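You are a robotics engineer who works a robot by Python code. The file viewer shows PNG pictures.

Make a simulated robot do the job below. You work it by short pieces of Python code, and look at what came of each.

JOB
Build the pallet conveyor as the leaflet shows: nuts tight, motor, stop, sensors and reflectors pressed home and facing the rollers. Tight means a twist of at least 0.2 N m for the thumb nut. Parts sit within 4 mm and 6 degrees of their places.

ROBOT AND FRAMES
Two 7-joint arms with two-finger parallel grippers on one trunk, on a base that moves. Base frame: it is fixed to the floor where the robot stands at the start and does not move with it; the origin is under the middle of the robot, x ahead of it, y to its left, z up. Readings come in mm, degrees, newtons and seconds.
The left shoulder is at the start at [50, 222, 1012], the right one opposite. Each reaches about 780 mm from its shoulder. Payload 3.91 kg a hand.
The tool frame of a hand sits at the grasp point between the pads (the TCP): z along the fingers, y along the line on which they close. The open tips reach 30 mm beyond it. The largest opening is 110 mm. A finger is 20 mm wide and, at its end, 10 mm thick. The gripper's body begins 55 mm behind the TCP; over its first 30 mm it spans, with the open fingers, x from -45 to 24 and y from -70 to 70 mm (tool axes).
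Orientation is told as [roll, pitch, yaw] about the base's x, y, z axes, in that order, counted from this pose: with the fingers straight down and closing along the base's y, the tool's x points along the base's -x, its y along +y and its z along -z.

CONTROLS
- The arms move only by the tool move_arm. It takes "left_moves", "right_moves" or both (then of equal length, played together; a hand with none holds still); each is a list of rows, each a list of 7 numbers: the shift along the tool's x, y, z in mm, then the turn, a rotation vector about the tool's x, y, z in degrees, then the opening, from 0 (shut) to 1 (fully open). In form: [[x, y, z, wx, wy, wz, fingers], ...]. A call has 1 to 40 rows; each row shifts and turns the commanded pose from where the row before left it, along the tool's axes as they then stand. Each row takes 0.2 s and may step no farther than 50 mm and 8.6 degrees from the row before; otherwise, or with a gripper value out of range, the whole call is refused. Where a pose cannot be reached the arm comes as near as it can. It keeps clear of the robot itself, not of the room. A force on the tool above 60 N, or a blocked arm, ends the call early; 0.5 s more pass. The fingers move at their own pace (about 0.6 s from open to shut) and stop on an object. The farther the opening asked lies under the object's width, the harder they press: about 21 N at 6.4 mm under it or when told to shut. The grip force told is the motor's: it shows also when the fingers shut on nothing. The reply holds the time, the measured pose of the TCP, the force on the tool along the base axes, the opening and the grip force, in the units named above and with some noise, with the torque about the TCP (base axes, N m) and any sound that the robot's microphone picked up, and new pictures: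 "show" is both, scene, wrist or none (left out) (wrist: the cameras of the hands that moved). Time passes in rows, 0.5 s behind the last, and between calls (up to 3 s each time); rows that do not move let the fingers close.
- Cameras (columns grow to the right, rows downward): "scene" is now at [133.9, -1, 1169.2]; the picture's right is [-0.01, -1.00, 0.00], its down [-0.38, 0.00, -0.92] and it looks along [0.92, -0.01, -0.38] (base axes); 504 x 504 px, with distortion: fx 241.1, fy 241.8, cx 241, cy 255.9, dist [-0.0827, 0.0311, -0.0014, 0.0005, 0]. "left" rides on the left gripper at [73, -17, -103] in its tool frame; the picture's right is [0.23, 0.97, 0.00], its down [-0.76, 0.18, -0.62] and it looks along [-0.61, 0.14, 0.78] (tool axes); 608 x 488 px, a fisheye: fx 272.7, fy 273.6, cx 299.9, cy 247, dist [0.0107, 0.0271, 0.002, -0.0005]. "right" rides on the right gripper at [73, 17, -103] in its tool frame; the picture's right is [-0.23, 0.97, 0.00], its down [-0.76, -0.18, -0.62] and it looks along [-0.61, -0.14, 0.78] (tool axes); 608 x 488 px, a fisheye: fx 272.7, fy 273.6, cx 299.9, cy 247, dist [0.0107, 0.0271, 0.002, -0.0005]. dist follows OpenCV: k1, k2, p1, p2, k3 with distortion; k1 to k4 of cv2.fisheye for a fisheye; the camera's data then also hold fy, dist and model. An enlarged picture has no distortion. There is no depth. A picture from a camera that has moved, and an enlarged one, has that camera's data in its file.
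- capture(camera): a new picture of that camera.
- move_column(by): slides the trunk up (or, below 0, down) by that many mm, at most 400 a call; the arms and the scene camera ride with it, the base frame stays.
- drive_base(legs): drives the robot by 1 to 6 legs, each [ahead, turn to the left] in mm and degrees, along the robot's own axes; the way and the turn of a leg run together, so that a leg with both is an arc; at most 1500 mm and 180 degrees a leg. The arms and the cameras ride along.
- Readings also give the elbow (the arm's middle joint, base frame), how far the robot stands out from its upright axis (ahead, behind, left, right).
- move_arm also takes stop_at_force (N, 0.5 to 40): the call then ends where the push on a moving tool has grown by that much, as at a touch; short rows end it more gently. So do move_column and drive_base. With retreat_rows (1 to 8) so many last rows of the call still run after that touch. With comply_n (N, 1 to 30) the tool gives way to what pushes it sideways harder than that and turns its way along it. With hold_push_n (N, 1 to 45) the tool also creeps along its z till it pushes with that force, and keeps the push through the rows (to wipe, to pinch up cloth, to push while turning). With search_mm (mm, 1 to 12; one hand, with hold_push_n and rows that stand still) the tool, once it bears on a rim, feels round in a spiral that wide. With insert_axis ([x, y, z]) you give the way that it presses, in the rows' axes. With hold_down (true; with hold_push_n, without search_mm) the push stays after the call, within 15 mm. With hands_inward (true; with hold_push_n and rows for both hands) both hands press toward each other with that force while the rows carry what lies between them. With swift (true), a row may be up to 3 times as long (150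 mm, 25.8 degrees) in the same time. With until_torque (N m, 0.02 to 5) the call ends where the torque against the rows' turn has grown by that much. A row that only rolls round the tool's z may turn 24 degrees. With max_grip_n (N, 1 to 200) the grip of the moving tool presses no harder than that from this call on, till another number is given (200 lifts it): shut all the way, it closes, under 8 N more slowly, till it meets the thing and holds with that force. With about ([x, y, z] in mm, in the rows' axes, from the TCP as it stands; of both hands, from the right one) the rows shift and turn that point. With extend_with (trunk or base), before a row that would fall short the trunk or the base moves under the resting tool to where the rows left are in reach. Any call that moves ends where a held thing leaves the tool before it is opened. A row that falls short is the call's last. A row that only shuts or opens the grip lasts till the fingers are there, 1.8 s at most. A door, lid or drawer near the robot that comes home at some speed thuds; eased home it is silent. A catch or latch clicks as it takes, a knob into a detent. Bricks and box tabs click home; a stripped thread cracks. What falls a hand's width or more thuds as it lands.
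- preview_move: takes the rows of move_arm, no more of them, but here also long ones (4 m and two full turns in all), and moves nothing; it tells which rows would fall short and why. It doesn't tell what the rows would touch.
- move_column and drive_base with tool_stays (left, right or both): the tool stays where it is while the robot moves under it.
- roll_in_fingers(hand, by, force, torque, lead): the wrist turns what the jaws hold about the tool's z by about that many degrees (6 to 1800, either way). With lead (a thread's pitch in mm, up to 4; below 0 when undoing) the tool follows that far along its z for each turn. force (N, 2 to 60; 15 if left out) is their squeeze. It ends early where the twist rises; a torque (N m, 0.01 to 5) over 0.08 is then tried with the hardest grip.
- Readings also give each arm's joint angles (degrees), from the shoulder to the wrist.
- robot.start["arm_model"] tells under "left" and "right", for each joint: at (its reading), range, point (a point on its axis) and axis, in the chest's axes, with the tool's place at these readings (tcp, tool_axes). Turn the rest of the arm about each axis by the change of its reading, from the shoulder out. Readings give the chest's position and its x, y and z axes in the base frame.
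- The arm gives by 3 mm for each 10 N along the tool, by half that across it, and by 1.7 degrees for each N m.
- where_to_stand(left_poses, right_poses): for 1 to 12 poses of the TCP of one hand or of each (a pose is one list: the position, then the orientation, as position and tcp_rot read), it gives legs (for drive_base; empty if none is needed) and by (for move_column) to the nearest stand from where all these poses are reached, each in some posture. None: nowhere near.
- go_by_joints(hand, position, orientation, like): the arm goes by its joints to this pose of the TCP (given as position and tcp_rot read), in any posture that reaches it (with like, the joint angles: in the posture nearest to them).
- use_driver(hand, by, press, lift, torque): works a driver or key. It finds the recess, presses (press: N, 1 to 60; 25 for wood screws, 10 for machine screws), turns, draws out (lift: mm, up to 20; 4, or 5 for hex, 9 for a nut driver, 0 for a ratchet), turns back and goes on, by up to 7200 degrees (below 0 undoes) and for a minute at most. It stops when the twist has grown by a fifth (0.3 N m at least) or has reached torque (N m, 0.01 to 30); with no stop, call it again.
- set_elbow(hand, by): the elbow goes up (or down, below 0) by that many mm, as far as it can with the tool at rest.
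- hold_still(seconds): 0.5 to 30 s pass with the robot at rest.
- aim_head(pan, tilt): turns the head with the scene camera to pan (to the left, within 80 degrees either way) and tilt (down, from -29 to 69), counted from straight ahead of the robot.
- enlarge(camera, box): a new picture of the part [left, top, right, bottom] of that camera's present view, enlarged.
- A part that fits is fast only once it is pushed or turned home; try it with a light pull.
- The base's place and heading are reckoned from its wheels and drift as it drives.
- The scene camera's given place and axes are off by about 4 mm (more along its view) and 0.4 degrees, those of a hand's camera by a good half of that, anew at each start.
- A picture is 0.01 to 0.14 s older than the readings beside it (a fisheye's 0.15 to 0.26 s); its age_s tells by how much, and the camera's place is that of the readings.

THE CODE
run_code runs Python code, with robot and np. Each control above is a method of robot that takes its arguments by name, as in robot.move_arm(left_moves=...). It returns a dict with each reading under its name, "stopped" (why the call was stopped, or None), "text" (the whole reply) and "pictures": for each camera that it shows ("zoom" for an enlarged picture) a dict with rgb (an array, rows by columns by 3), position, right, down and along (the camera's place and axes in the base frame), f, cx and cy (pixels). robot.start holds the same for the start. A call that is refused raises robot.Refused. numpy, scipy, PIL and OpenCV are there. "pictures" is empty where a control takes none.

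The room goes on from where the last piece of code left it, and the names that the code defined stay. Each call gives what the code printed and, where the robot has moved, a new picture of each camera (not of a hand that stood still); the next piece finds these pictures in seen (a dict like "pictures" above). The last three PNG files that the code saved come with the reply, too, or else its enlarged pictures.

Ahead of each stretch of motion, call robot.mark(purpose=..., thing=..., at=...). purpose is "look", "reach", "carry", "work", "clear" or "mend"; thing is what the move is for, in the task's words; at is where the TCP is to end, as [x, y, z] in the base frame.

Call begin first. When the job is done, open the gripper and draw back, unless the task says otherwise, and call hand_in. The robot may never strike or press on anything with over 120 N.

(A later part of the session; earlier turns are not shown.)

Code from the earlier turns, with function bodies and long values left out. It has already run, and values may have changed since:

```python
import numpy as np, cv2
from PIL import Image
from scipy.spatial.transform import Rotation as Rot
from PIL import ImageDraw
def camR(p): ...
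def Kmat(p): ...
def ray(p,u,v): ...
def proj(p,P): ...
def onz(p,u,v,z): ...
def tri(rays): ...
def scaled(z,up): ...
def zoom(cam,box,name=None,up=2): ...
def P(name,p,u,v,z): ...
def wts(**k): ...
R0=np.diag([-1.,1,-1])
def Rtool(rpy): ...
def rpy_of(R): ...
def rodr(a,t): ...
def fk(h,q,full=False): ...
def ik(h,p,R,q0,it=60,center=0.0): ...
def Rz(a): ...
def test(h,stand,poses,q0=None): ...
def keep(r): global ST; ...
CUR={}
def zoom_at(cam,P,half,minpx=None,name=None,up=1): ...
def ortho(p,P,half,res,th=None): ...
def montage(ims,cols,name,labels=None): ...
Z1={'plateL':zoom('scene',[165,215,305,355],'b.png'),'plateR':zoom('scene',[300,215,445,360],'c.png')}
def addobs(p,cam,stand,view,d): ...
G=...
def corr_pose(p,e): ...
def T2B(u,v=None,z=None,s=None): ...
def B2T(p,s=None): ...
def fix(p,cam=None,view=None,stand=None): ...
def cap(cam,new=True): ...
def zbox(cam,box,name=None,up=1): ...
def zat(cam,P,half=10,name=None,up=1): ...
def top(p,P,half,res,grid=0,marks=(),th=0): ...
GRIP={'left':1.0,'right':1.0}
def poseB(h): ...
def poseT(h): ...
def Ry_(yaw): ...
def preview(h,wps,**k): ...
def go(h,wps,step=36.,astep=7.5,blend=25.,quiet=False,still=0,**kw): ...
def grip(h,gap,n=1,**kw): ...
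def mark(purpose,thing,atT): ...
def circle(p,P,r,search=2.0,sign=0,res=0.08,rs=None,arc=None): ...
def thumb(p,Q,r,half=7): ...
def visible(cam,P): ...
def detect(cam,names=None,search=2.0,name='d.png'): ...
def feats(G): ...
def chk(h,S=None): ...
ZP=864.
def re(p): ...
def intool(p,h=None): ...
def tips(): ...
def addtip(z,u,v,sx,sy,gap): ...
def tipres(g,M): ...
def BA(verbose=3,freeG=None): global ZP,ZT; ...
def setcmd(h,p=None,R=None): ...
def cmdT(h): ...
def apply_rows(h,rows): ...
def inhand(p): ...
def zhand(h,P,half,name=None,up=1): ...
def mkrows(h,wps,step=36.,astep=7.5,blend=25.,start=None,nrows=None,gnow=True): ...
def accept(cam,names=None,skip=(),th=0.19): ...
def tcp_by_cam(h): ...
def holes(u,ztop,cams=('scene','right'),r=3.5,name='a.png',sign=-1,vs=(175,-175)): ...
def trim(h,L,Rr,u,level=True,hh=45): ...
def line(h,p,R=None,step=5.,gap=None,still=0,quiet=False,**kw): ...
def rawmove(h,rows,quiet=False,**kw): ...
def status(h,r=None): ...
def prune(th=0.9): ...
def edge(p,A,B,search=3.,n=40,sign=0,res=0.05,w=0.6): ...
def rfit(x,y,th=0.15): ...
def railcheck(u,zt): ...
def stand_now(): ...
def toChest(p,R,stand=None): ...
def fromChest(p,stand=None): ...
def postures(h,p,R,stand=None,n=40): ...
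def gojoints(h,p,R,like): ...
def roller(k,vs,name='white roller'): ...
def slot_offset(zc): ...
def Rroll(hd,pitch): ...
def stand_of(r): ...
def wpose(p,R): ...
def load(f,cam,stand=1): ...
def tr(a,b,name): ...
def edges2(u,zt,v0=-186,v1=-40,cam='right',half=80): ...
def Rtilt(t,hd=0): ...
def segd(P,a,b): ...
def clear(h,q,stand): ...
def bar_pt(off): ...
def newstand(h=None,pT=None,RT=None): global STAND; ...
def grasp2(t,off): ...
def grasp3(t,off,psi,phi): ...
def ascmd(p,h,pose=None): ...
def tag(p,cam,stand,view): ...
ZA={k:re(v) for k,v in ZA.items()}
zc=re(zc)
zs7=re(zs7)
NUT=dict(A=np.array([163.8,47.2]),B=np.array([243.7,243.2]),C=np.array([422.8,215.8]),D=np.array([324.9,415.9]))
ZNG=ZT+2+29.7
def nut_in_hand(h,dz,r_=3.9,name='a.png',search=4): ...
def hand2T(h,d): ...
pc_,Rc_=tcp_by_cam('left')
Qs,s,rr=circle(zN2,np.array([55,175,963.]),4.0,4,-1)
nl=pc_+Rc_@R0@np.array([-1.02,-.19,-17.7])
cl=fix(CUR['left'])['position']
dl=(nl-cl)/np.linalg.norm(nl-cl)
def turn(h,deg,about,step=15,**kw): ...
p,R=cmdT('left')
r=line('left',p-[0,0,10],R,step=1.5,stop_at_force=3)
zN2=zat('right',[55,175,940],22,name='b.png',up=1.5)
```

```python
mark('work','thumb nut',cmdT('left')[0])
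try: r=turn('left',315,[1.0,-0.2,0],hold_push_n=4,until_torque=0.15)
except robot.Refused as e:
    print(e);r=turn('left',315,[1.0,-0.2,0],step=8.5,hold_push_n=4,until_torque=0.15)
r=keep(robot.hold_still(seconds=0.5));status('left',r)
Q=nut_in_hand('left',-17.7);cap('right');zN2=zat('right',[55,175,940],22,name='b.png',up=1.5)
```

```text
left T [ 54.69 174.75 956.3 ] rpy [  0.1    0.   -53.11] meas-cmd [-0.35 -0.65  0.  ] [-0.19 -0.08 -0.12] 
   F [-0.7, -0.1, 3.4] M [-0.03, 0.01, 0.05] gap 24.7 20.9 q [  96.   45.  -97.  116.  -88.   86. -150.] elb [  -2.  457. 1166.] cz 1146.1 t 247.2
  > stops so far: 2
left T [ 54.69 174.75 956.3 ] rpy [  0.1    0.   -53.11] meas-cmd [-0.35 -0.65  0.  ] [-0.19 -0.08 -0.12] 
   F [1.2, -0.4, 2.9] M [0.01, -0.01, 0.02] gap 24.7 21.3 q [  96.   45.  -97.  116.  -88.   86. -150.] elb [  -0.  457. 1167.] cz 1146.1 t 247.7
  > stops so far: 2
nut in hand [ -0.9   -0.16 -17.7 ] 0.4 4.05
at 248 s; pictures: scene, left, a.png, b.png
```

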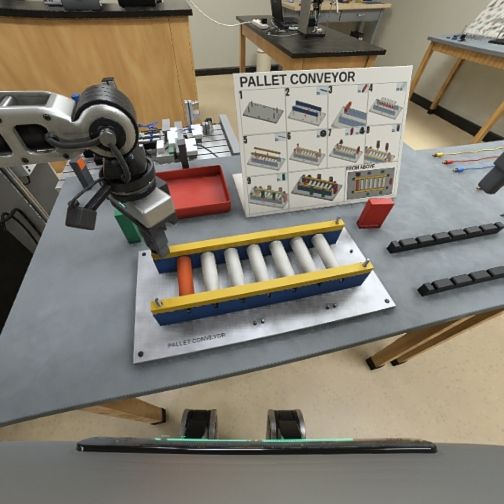

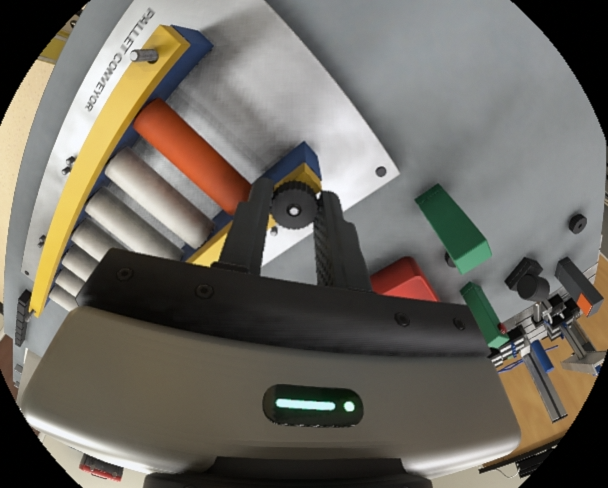

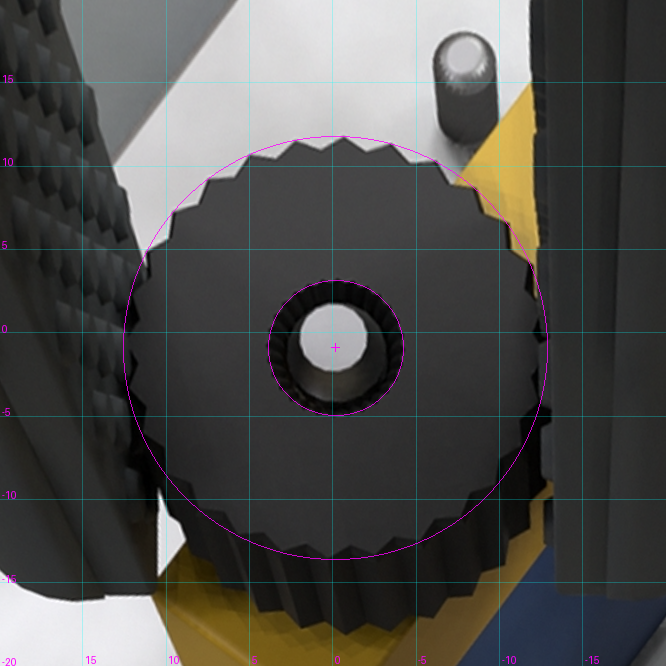

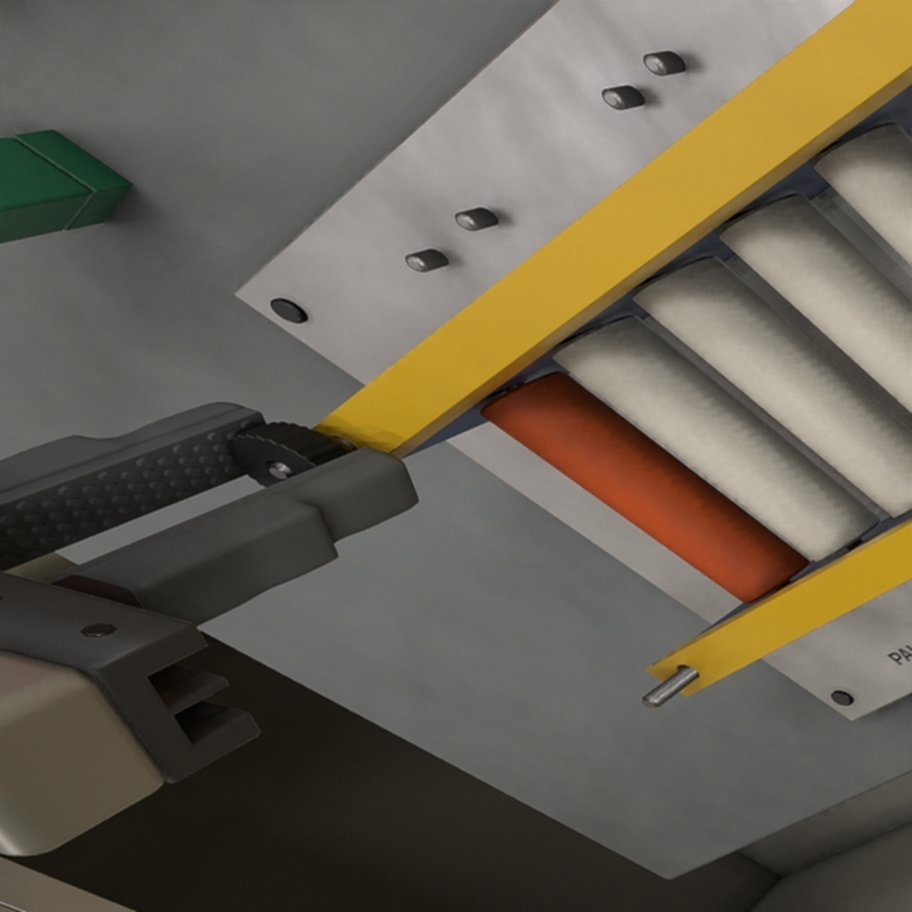

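```python
import inspect
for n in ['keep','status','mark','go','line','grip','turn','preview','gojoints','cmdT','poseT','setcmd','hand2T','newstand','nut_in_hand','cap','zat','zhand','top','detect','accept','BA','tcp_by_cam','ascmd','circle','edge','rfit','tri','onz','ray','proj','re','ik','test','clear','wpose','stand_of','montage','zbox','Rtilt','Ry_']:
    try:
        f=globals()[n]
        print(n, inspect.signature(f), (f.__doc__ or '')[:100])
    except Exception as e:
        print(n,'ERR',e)
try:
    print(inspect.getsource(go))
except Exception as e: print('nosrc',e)
print(GRIP, cmdT('left'), poseT('left'))
```

```text
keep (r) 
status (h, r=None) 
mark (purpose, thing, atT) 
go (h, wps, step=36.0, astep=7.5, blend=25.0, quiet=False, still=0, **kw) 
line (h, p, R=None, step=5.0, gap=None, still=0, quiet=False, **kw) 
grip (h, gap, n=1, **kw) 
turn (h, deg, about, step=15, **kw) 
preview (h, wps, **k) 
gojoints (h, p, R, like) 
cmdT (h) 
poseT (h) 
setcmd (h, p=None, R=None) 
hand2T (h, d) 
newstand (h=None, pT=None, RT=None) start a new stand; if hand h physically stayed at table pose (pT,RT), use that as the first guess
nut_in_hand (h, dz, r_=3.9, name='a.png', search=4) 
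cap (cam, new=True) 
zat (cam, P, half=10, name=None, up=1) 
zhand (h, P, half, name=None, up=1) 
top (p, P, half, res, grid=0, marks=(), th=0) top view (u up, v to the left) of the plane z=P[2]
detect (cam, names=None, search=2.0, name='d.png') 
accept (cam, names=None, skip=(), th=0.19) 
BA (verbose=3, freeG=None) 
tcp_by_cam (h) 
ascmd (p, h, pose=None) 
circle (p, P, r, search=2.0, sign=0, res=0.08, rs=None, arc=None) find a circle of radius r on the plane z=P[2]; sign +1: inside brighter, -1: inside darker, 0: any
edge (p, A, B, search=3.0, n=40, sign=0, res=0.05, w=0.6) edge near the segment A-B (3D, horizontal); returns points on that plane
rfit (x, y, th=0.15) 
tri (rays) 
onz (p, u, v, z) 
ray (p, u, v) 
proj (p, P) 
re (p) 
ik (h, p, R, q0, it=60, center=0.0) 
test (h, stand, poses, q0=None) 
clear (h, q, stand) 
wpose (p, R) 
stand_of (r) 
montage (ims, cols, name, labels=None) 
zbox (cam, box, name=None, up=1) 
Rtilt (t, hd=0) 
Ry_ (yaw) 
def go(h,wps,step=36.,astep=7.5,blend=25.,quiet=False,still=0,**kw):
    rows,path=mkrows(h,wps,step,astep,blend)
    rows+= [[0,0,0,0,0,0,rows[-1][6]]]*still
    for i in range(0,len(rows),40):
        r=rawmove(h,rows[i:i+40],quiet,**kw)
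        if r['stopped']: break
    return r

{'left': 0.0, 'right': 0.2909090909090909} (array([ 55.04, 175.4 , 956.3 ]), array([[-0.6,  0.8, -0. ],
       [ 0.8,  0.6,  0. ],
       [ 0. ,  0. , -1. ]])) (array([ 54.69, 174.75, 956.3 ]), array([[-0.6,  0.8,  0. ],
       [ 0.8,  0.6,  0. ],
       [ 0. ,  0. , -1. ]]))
at 248 s; pictures: none, as the robot has not moved
```

```python
mark('work','thumb nut',[55,175,953])
p,R=cmdT('left')
r=line('left',p+R@np.array([0.9,0,0]),gap=33,still=1)
r=keep(robot.roll_in_fingers(hand='left',by=1800,force=15,torque=0.3,lead=1))
print(r['text'])
setcmd('left');GRIP['left']=ST['left_finger_gap']/110;status('left')
```

```text
left T [ 56.19 175.35 954.8 ] rpy [  0.1    0.1  -53.11] meas-cmd [ 1.69 -0.77 -1.5 ] [-0.11 -0.02 -0.12] 
   F [-0.2, 0.2, -1.1] M [0.03, -0.01, -0.02] gap 32.8 0.1 q [  96.   45.  -97.  116.  -88.   86. -150.] elb [  -1.  458. 1168.] cz 1146.1 t 248.4
  > stops so far: 2
time: 310.9
left_position: [718.9, 135.9, 951.9]
left_tcp_rot: [-0.3, -0.8, -46.0]
left_ft_force: [-0.5, -0.6, 0.7]
left_mean force: [-0.16, -0.32, 0.01]
left_torque: [0.0, 0.0, 0.0]
left_finger_gap: 38.8
left_finger_force: 0.1
left_joint angles: [75.5, 44.5, -73.8, 116.1, -96.8, 98.9, -152.0]
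left_elbow: [622.1, 406.6, 1093.0]
right_position: [650.9, -339.5, 1112.7]
right_tcp_rot: [-0.1, 0.2, 175.7]
right_ft_force: [0.6, 0.9, -0.3]
right_mean force: [0.09, 0.2, -0.49]
right_torque: [0.0, -0.02, 0.04]
right_finger_gap: 31.8
right_finger_force: 0.0
right_joint angles: [102.3, 70.6, -72.9, 112.3, -74.3, 114.5, 45.6]
right_elbow: [442.3, -499.1, 1177.7]
trunk travel left (down, up): [-389.0, 94.0]
robot x, y, heading: [318.6, 12.5, -4.6]
stands out: [458.0, 293.0, 483.0, 563.0]
chest position: [318.6, 10.9, 1146.1]
chest axes: [[0.997, -0.0779, 0.0], [0.0779, 0.997, 0.0], [0.0, 0.0, 1.0]]
head pan, tilt: [0.0, 52.0]
stops so far: 2
fingers rolled: 1080.0
strokes: 7
left T [ 54.77 176.05 951.9 ] rpy [ -0.3   -0.8  -54.01] meas-cmd [0. 0. 0.] [-0.  0. -0.] 
   F [-0.5, -0.6, 0.7] M [0.0, 0.0, 0.0] gap 38.8 0.1 q [  76.   44.  -74.  116.  -97.   99. -152.] elb [  -3.  458. 1093.] cz 1146.1 t 310.9
at 311 s; pictures: scene, left
```

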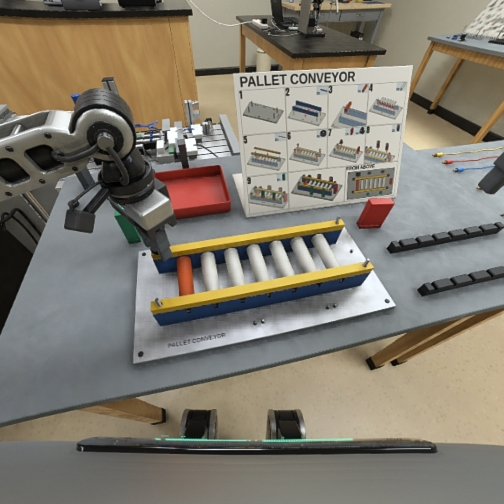

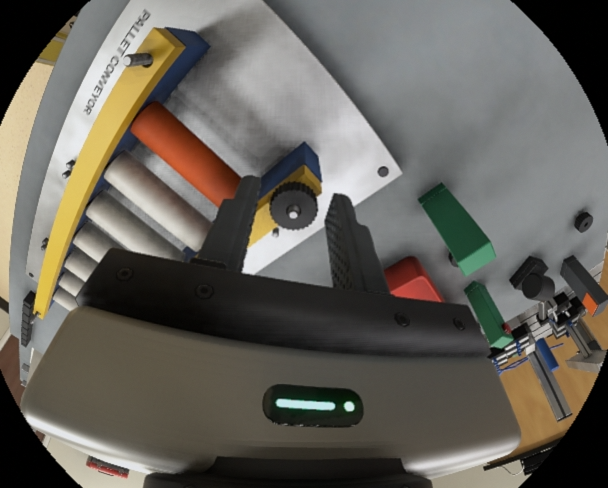

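```python
print(r['stopped'], [k for k in r.keys()])
cap('left');cap('scene');cap('right')
z1=zat('left',[55,175,930],22);z2=zat('scene',[55,175,930],22);z3=zat('right',[55,175,930],22)
ims=[]
for z in (z1,z2,z3):
    I=Image.fromarray(z['rgb']);d=ImageDraw.Draw(I)
    for zz,c in((920.4,'red'),(934.4,'cyan')):
        a=np.linspace(0,2*np.pi,40);uv=proj(z,np.c_[55+12.75*np.cos(a),175+12.75*np.sin(a),np.full(40,zz)]);d.line([tuple(x) for x in uv],fill=c)
    ims.append(np.array(I))
montage(ims,3,'a.png')
```

```text
None ['stopped', 'text', 'time', 'left_position', 'left_tcp_rot', 'left_ft_force', 'left_mean force', 'left_torque', 'left_finger_gap', 'left_finger_force', 'left_joint angles', 'left_elbow', 'right_position', 'right_tcp_rot', 'right_ft_force', 'right_mean force', 'right_torque', 'right_finger_gap', 'right_finger_force', 'right_joint angles', 'right_elbow', 'trunk travel left (down, up)', 'robot x, y, heading', 'stands out', 'chest position', 'chest axes', 'head pan, tilt', 'stops so far', 'fingers rolled', 'strokes', 'pictures']
at 311 s; pictures: a.png
```

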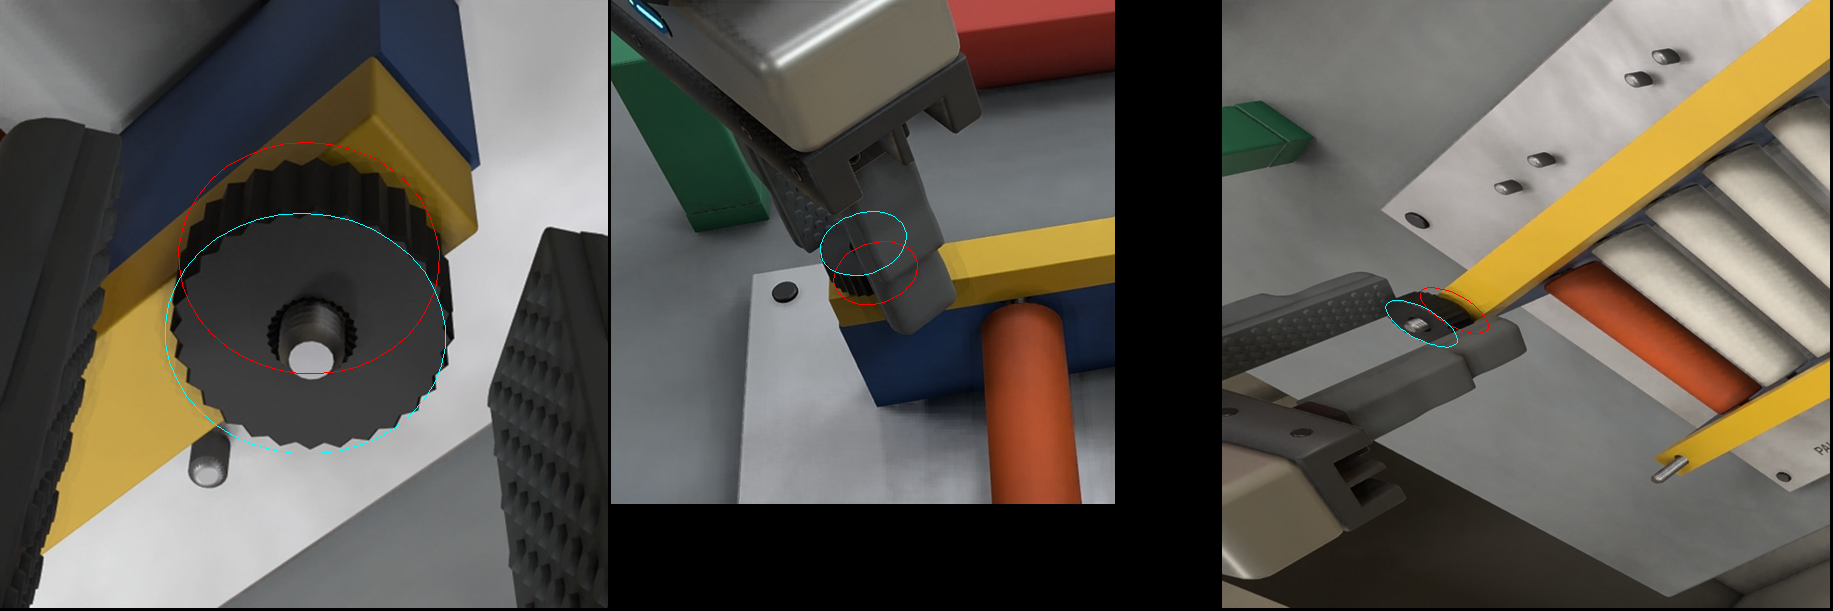

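```python
r=keep(robot.roll_in_fingers(hand='left',by=1080,force=15,torque=0.3,lead=1))
print('\n'.join(l for l in r['text'].split('\n') if not l.startswith('right')))
setcmd('left');GRIP['left']=ST['left_finger_gap']/110;status('left')
```

```text
time: 342.4
left_position: [719.0, 135.9, 951.8]
left_tcp_rot: [-0.3, 0.9, 67.5]
left_ft_force: [0.7, 0.1, 0.0]
left_mean force: [0.35, 0.07, -0.08]
left_torque: [-0.01, 0.0, 0.0]
left_finger_gap: 39.7
left_finger_force: 0.0
left_joint angles: [70.1, 43.1, -67.3, 115.8, -99.0, 103.2, -39.4]
left_elbow: [619.5, 400.3, 1075.3]
trunk travel left (down, up): [-389.0, 94.0]
robot x, y, heading: [318.6, 12.5, -4.6]
stands out: [458.0, 293.0, 480.0, 563.0]
chest position: [318.6, 10.9, 1146.1]
chest axes: [[0.997, -0.0779, 0.0], [0.0779, 0.997, 0.0], [0.0, 0.0, 1.0]]
head pan, tilt: [0.0, 52.0]
stops so far: 2
fingers rolled: 235.0
strokes: 4
stopped: it turns too hard, or the strokes slip, at about 0.26 N m
left T [ 54.87 176.04 951.8 ] rpy [-0.3   0.9  59.49] meas-cmd [0. 0. 0.] [0. 0. 0.] 
   F [0.7, 0.1, 0.0] M [-0.01, 0.0, 0.0] gap 39.7 0.0 q [ 70.  43. -67. 116. -99. 103. -39.] elb [  -7.  452. 1075.] cz 1146.1 t 342.4
at 342 s; pictures: scene, left
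```

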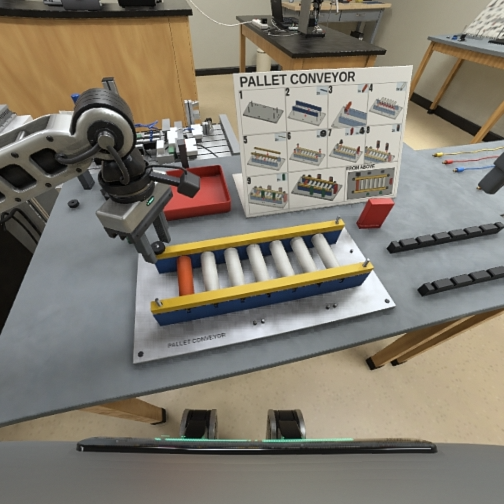

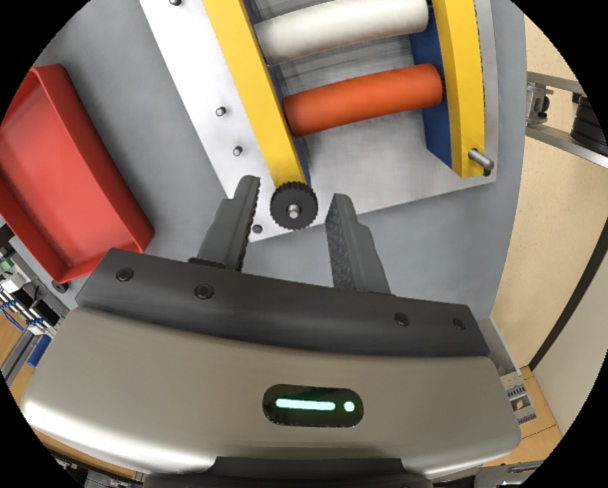

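```python
cap('left');cap('scene');cap('right')
z1=zat('left',[55,175,930],18);z2=zat('scene',[55,175,930],18);z3=zat('right',[55,175,930],18)
ims=[]
for z in (z1,z2,z3):
    I=Image.fromarray(z['rgb']);d=ImageDraw.Draw(I)
    for zz,c in((920.4,'red'),(934.4,'cyan')):
        a=np.linspace(0,2*np.pi,40);uv=proj(z,np.c_[55+12.75*np.cos(a),175+12.75*np.sin(a),np.full(40,zz)]);d.line([tuple(x) for x in uv],fill=c)
    ims.append(np.array(I))
montage(ims,3,'a.png')
g=lambda im:(255*(im/255.)**0.5).astype(np.uint8)
c=proj(z3,[55,175,928])[0].astype(int);c2=proj(z2,[55,175,928])[0].astype(int)
montage([cv2.resize(g(z3['rgb'][c[1]-70:c[1]+70,c[0]-70:c[0]+70]),None,fx=5,fy=5,interpolation=cv2.INTER_CUBIC),cv2.resize(g(z2['rgb'][c2[1]-70:c2[1]+70,c2[0]-70:c2[0]+70]),None,fx=5,fy=5,interpolation=cv2.INTER_CUBIC)],2,'b.png')
```

```text
at 342 s; pictures: a.png, b.png
```

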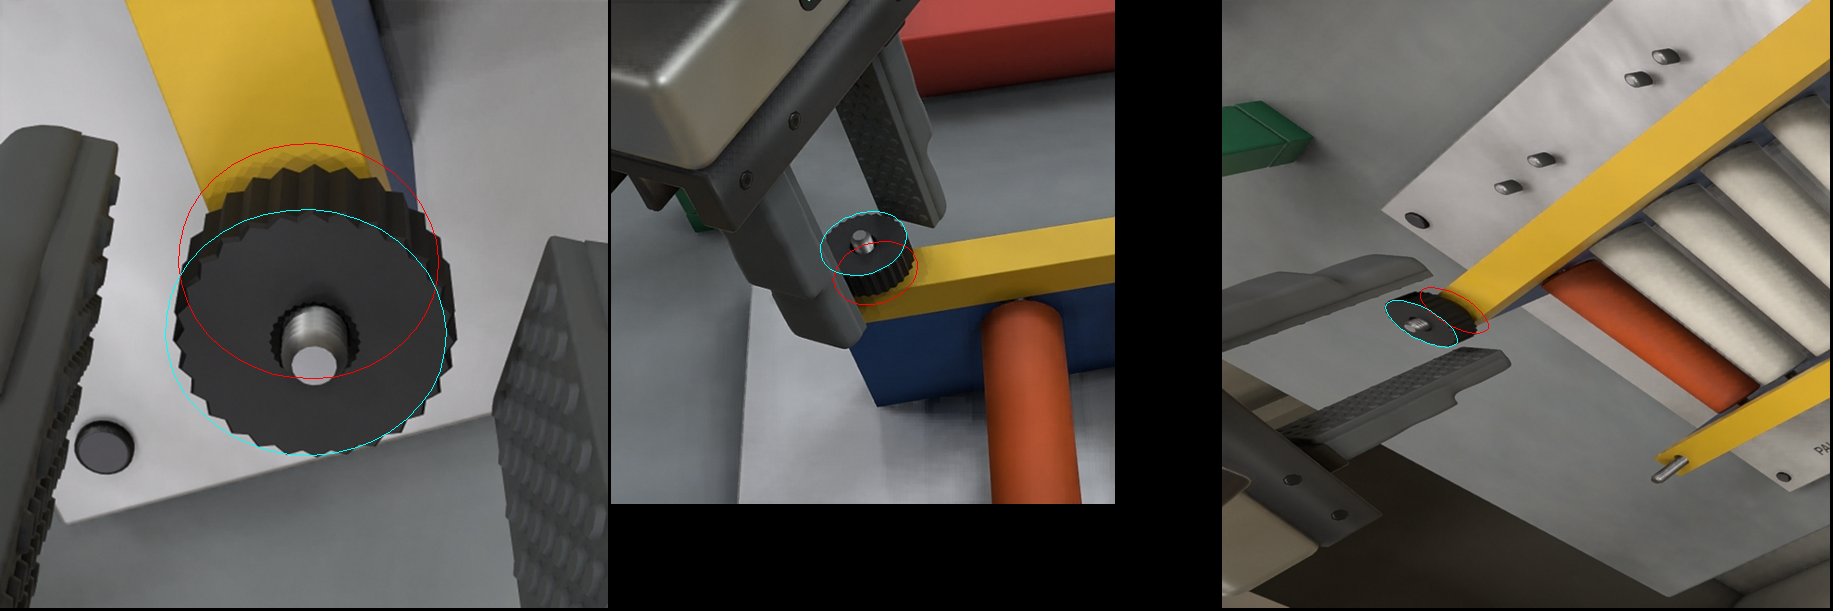

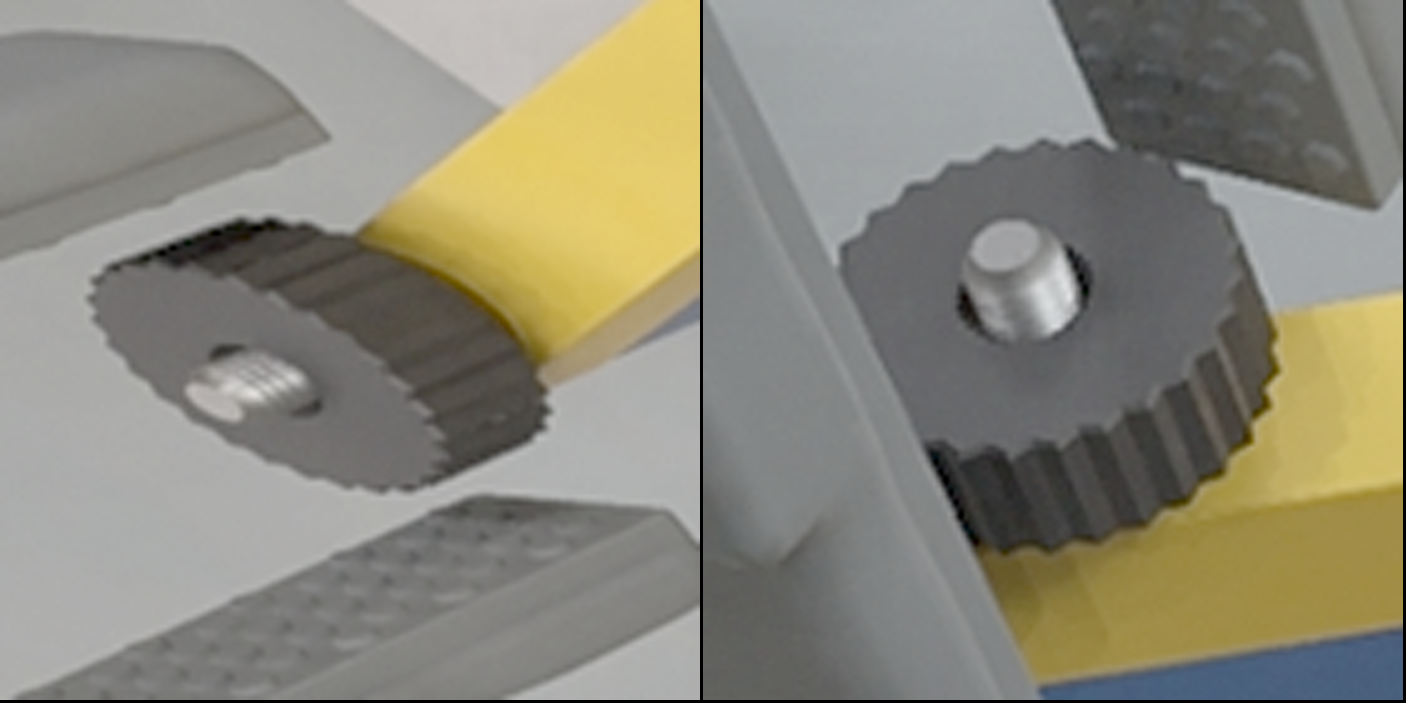

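```python
print(list(ZA.keys()), type(zc), type(zs7), type(Z1), NUT, ZNG)
for k,v in ZA.items():
    print(k, re(v)['position'].round(0), v['rgb'].shape)
montage([v['rgb'] for v in ZA.values()],4,'a.png',list(ZA.keys()))
```

```text
['sensor1', 'motor', 'green2', 'green1', 'sensor2', 'nutA', 'nutB', 'nutC', 'nutD', 'stop'] <class 'dict'> <class 'dict'> <class 'dict'> {'A': array([163.8,  47.2]), 'B': array([243.7, 243.2]), 'C': array([422.8, 215.8]), 'D': array([324.9, 415.9])} 881.0832626067254
sensor1 [-254.  114. 1190.] (504, 504, 3)
motor [-254.  114. 1190.] (504, 504, 3)
green2 [-254.  114. 1190.] (504, 504, 3)
green1 [-254.  114. 1190.] (504, 504, 3)
sensor2 [-254.  114. 1190.] (504, 504, 3)
nutA [-254.  114. 1190.] (504, 504, 3)
nutB [-254.  114. 1190.] (504, 504, 3)
nutC [-254.  114. 1190.] (504, 504, 3)
nutD [-254.  114. 1190.] (504, 504, 3)
stop [-254.  114. 1190.] (504, 504, 3)
at 342 s; pictures: none, as the robot has not moved
```

View a.png

```text
The path a.png is not an absolute path, it should start with `/`. Maybe you meant /a.png?
```

```python
montage([v['rgb'] for v in ZA.values()],4,'za.png',list(ZA.keys()))
Image.fromarray(top(re(ZA['nutB']),np.array([243.7,243.2,885.]),90,.2,grid=10)).save('b.png')
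```

```text
at 342 s; pictures: b.png
```

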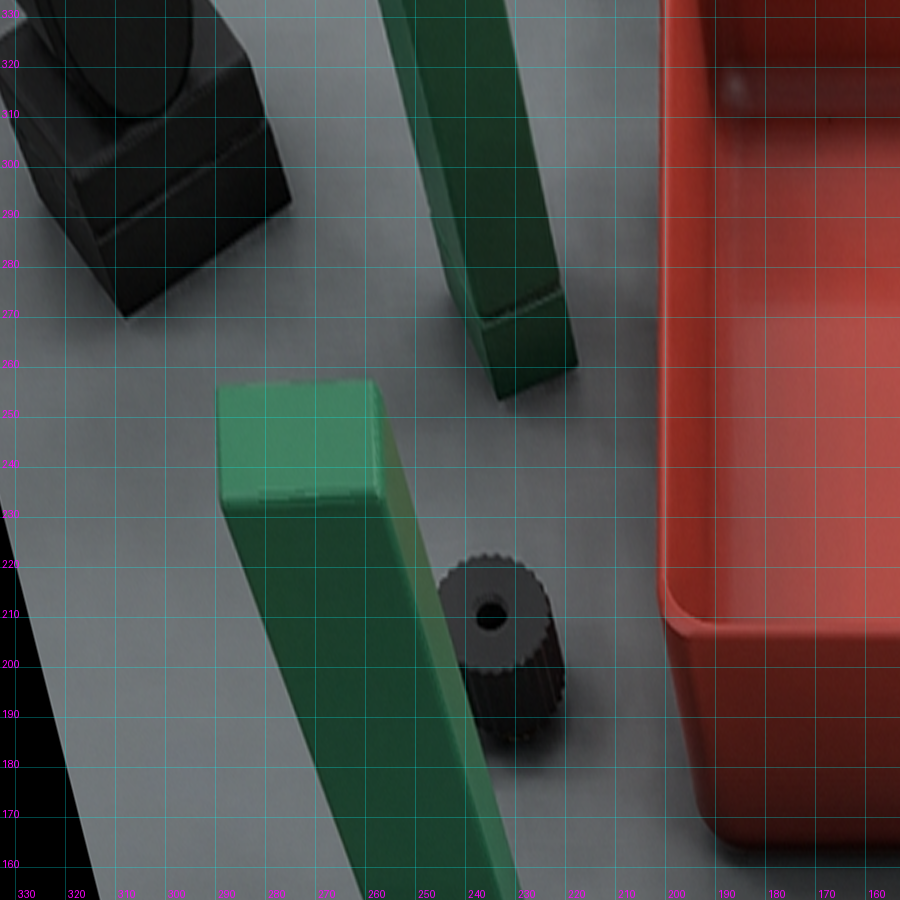

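```python
B=NUT['B']
wps=[([55,176,1000],59.5,36),([B[0],B[1],1000],180,36),([B[0],B[1],ZNG+32],180,36)]
r=preview('left',wps)
q=test('left',stand_now(),[('B',(B[0],B[1],ZNG,180)),('FL',(-55,175,982,255)),('FL',(-55,175,955,255))],q0=np.array(ST['left_joint angles']))
```

```text
22 rows: every row is in reach
B          [ 84.  36. -94.  65. -91.  81.  41.] 0.0 0.0 elbow [  17.  416. 1118.]
FL         [ 135.   34. -129.  137.  -70.   59.  172.] 0.0 0.0 elbow [ -43.  425. 1315.]
FL         [ 138.   26. -139.  137.  -71.   46.  172.] 0.0 0.0 elbow [ -48.  388. 1340.]
at 342 s; pictures: scene
```

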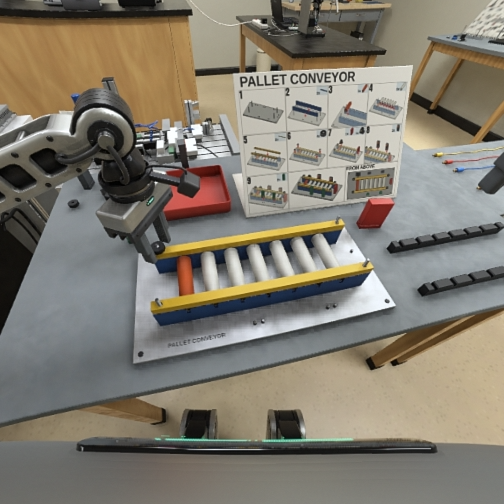

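```python
mark('reach','thumb nut',[B[0],B[1],ZNG])
r=go('left',wps,still=3)
Q=nut_in_hand('left',-17.7-32)
```

```text
left T [244.04 243.63 913.2 ] rpy [   0.     -0.2  -179.81] meas-cmd [0.34 0.43 0.12] [-0.    0.2   0.19] 
   F [-0.4, 0.6, 0.1] M [0.0, 0.0, 0.02] gap 35.7 0.1 q [  79.   36.  -78.   66. -101.   92.   41.] elb [  16.  417. 1099.] cz 1145.4 t 347.7
  > stops so far: 2
nut in hand [ -0.19  -0.86 -49.7 ] 0.29 4.05
at 348 s; pictures: scene, left, a.png
```

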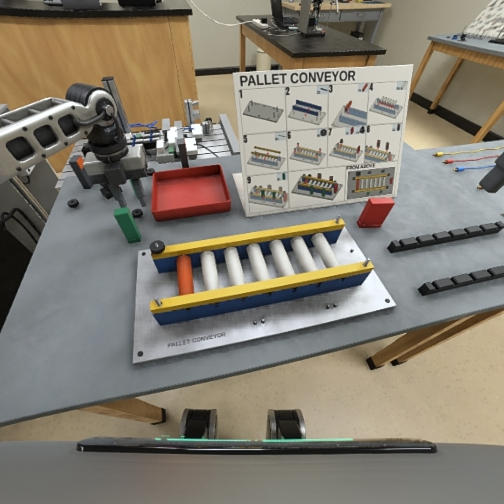

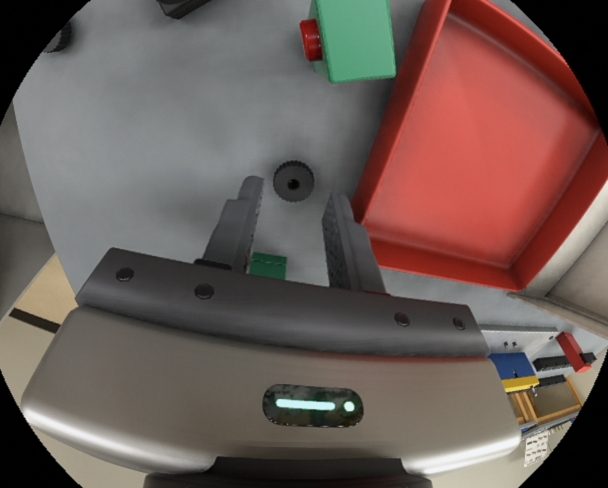

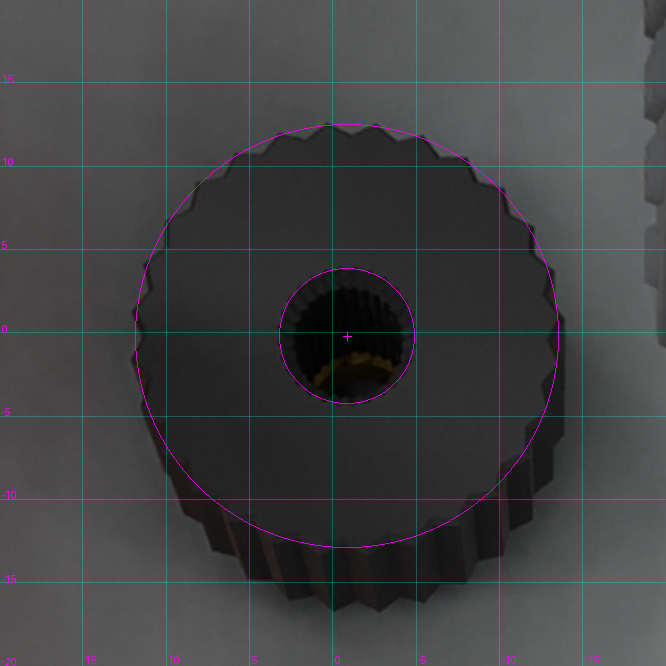

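```python
ZB={'full':CUR['left']}
ZB['green2']=zat('left',[325,240,915],40)
ZB['motor']=zat('left',[350,320,880],50)
ZB['nutD']=zat('left',[324.9,415.9,863],25)
ZB['green1']=zat('left',[163,243,860],25)
cap('scene');ZB['s_green1']=zat('scene',[163,243,895],55)
montage([v['rgb'] for k,v in ZB.items() if k!='full'],3,'a.png')
Image.fromarray(top(fix(CUR['left']),np.array([260,230,885.]),70,.2,grid=10)).save('b.png')
```

```text
at 348 s; pictures: a.png, b.png
```

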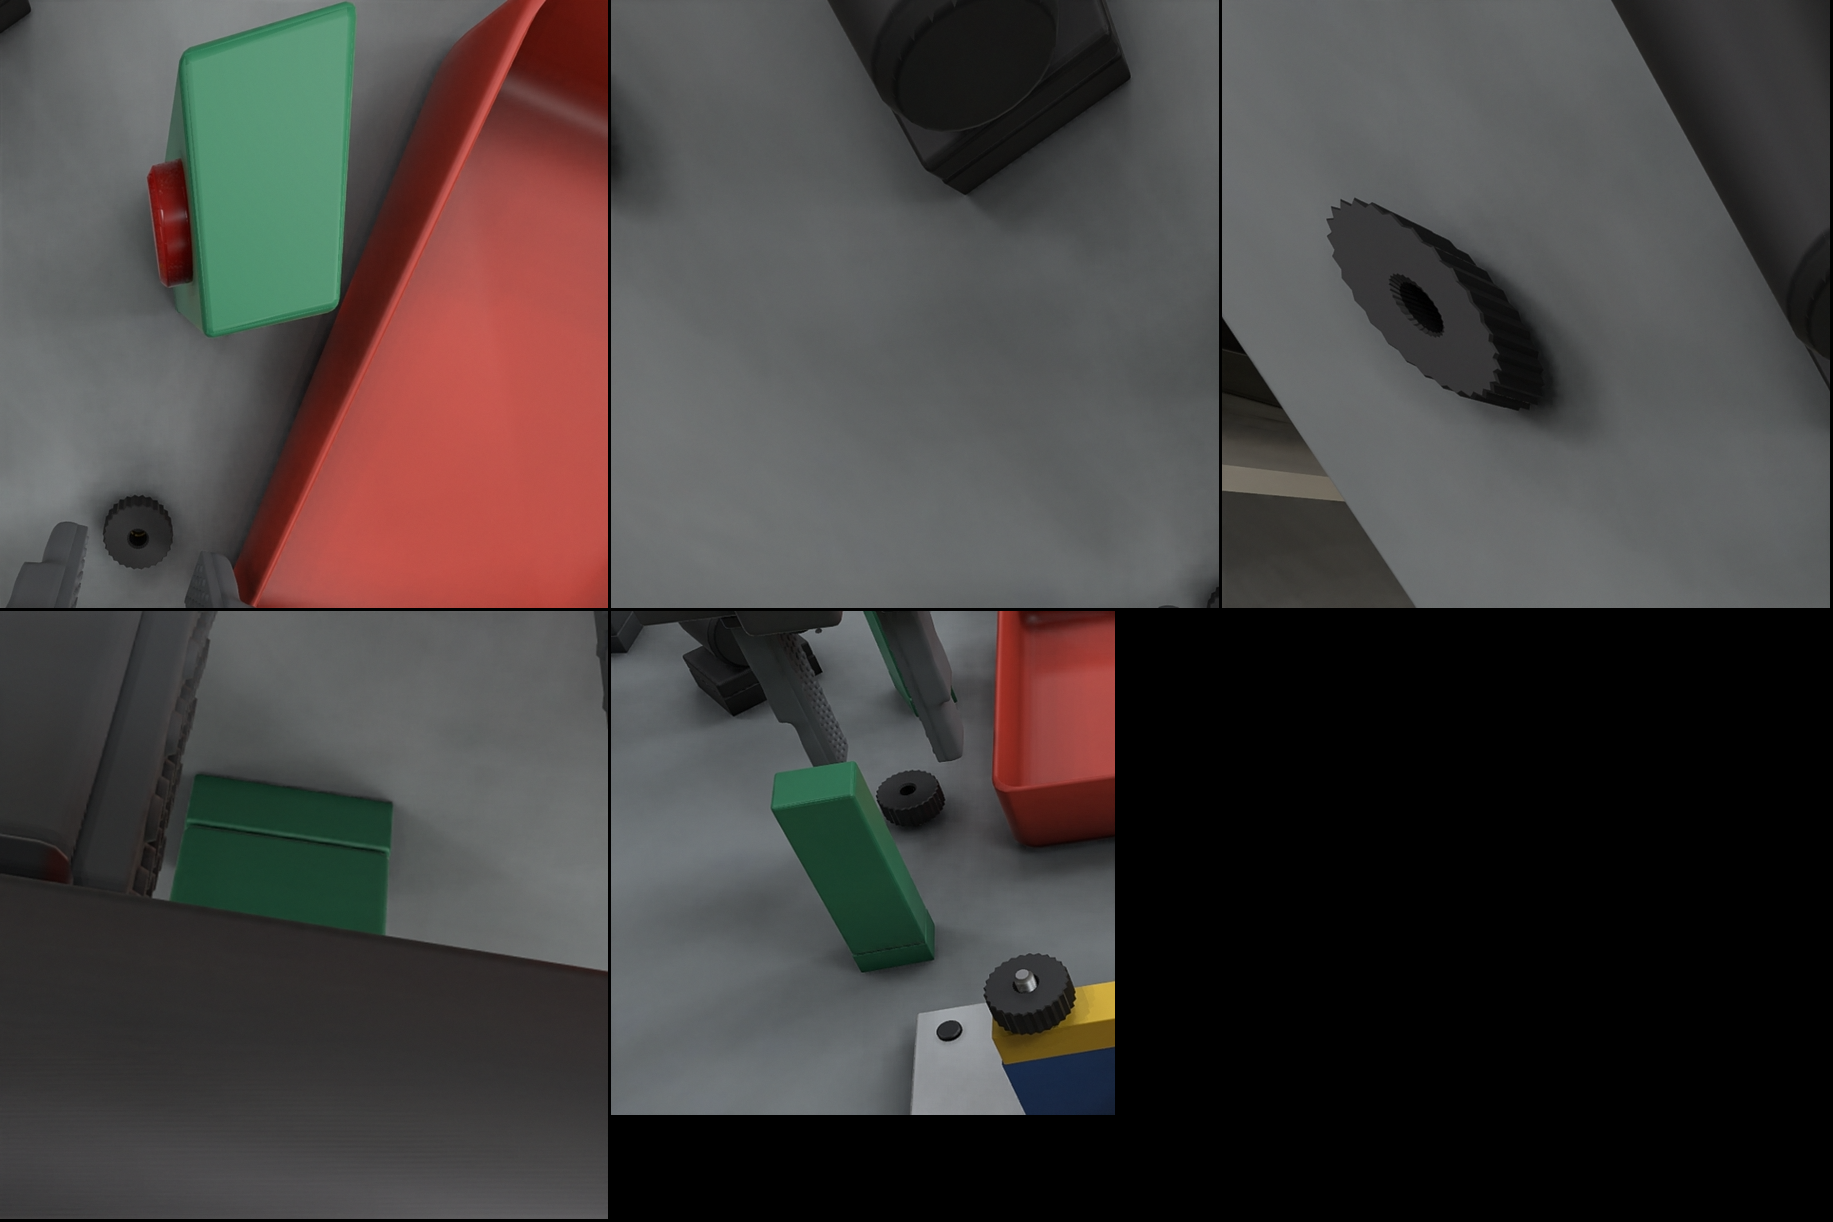

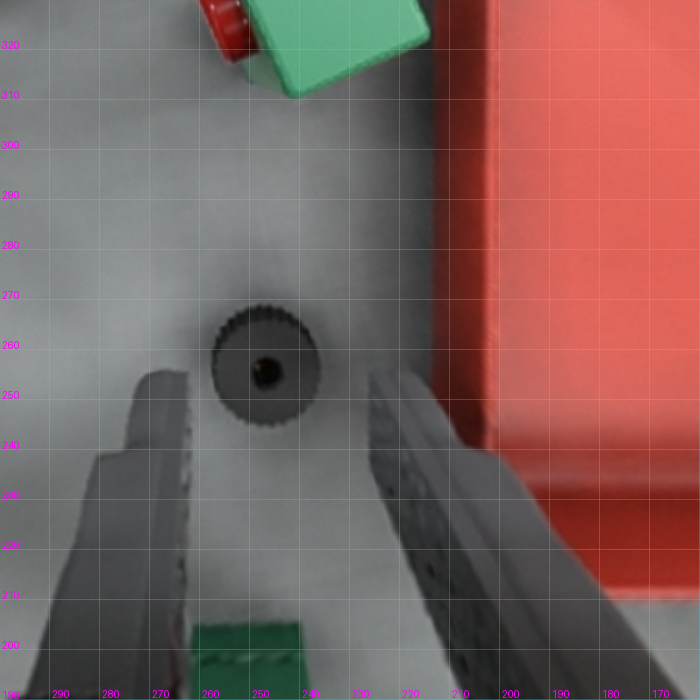

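```python
p=cmdT('left')[0]+hand2T('left',[Q[0],Q[1],0]);p[2]=ZNG
r=line('left',p,step=11,still=1,stop_at_force=8)
if not r['stopped']:
    r=grip('left',0,n=2)
    Q=nut_in_hand('left',-17.7)
```

```text
left T [244.52 244.17 881.3 ] rpy [   0.     -0.2  -179.81] meas-cmd [0.63 0.11 0.22] [-0.    0.2   0.19] 
   F [0.2, -0.2, 0.7] M [-0.02, 0.01, 0.02] gap 35.7 0.0 q [  76.   36.  -78.   64. -102.   88.   40.] elb [  13.  416. 1086.] cz 1145.4 t 349.4
  > stops so far: 2
left T [244.52 244.17 881.1 ] rpy [   0.     -0.2  -179.81] meas-cmd [0.63 0.11 0.02] [-0.    0.2   0.19] 
   F [0.5, 0.4, 0.3] M [0.02, -0.02, 0.02] gap 24.4 21.1 q [  76.   36.  -78.   64. -102.   88.   40.] elb [  13.  416. 1086.] cz 1145.4 t 350.1
  > stops so far: 2
nut in hand [ -0.26  -0.1  -17.7 ] 0.27 4.05
at 350 s; pictures: scene, left, a.png
```

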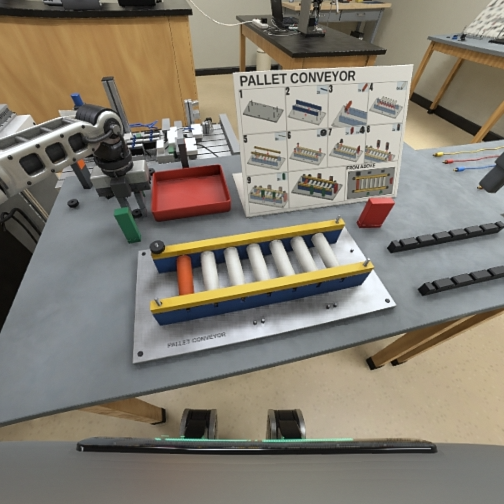

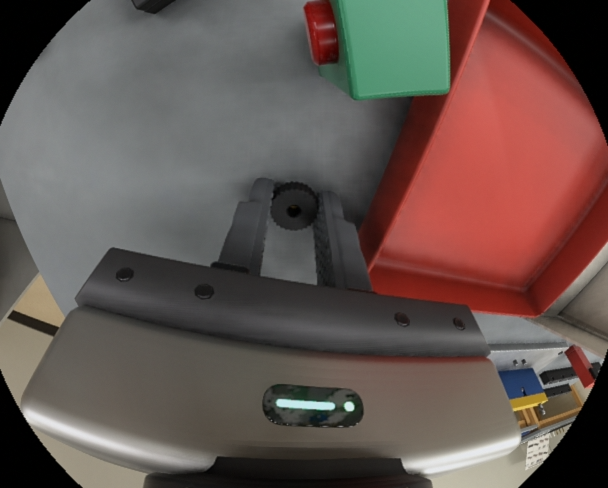

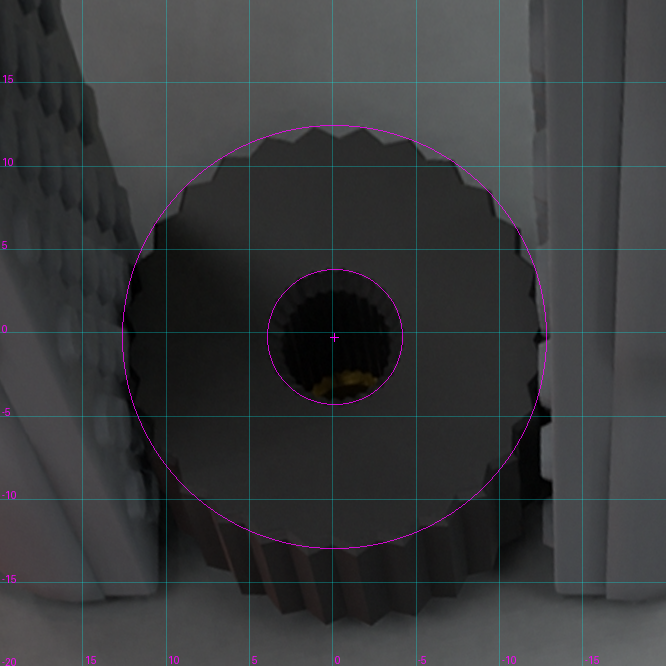

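```python
QB=Q.copy()
p=cmdT('left')[0]
wps=[([p[0],p[1],1005],180,None),([-55,175,1010],238,None),([-55,175,982],238,None)]
r=preview('left',wps)
mark('carry','thumb nut',[-55,175,957])
if 'every row' in r['text']:
    r=go('left',wps,still=3)
    Q=nut_in_hand('left',-17.7)
    detect('left',search=3);cap('scene')
```

```text
15 rows: every row is in reach
left T [-53.87 174.78 984.6 ] rpy [  -0.3    -0.2  -122.01] meas-cmd [ 1.13 -0.22  2.6 ] [-0.01  0.36 -0.01] 
   F [-0.2, -0.2, -0.6] M [-0.01, 0.04, 0.0] gap 24.4 21.1 q [ 86.  44. -78. 137. -86.  98. 163.] elb [   3.  455. 1132.] cz 1145.9 t 353.8
  > stops so far: 2
nut in hand [ -0.22  -0.1  -17.7 ] 0.41 4.05
at 354 s; pictures: scene, left, a.png, d.png
```

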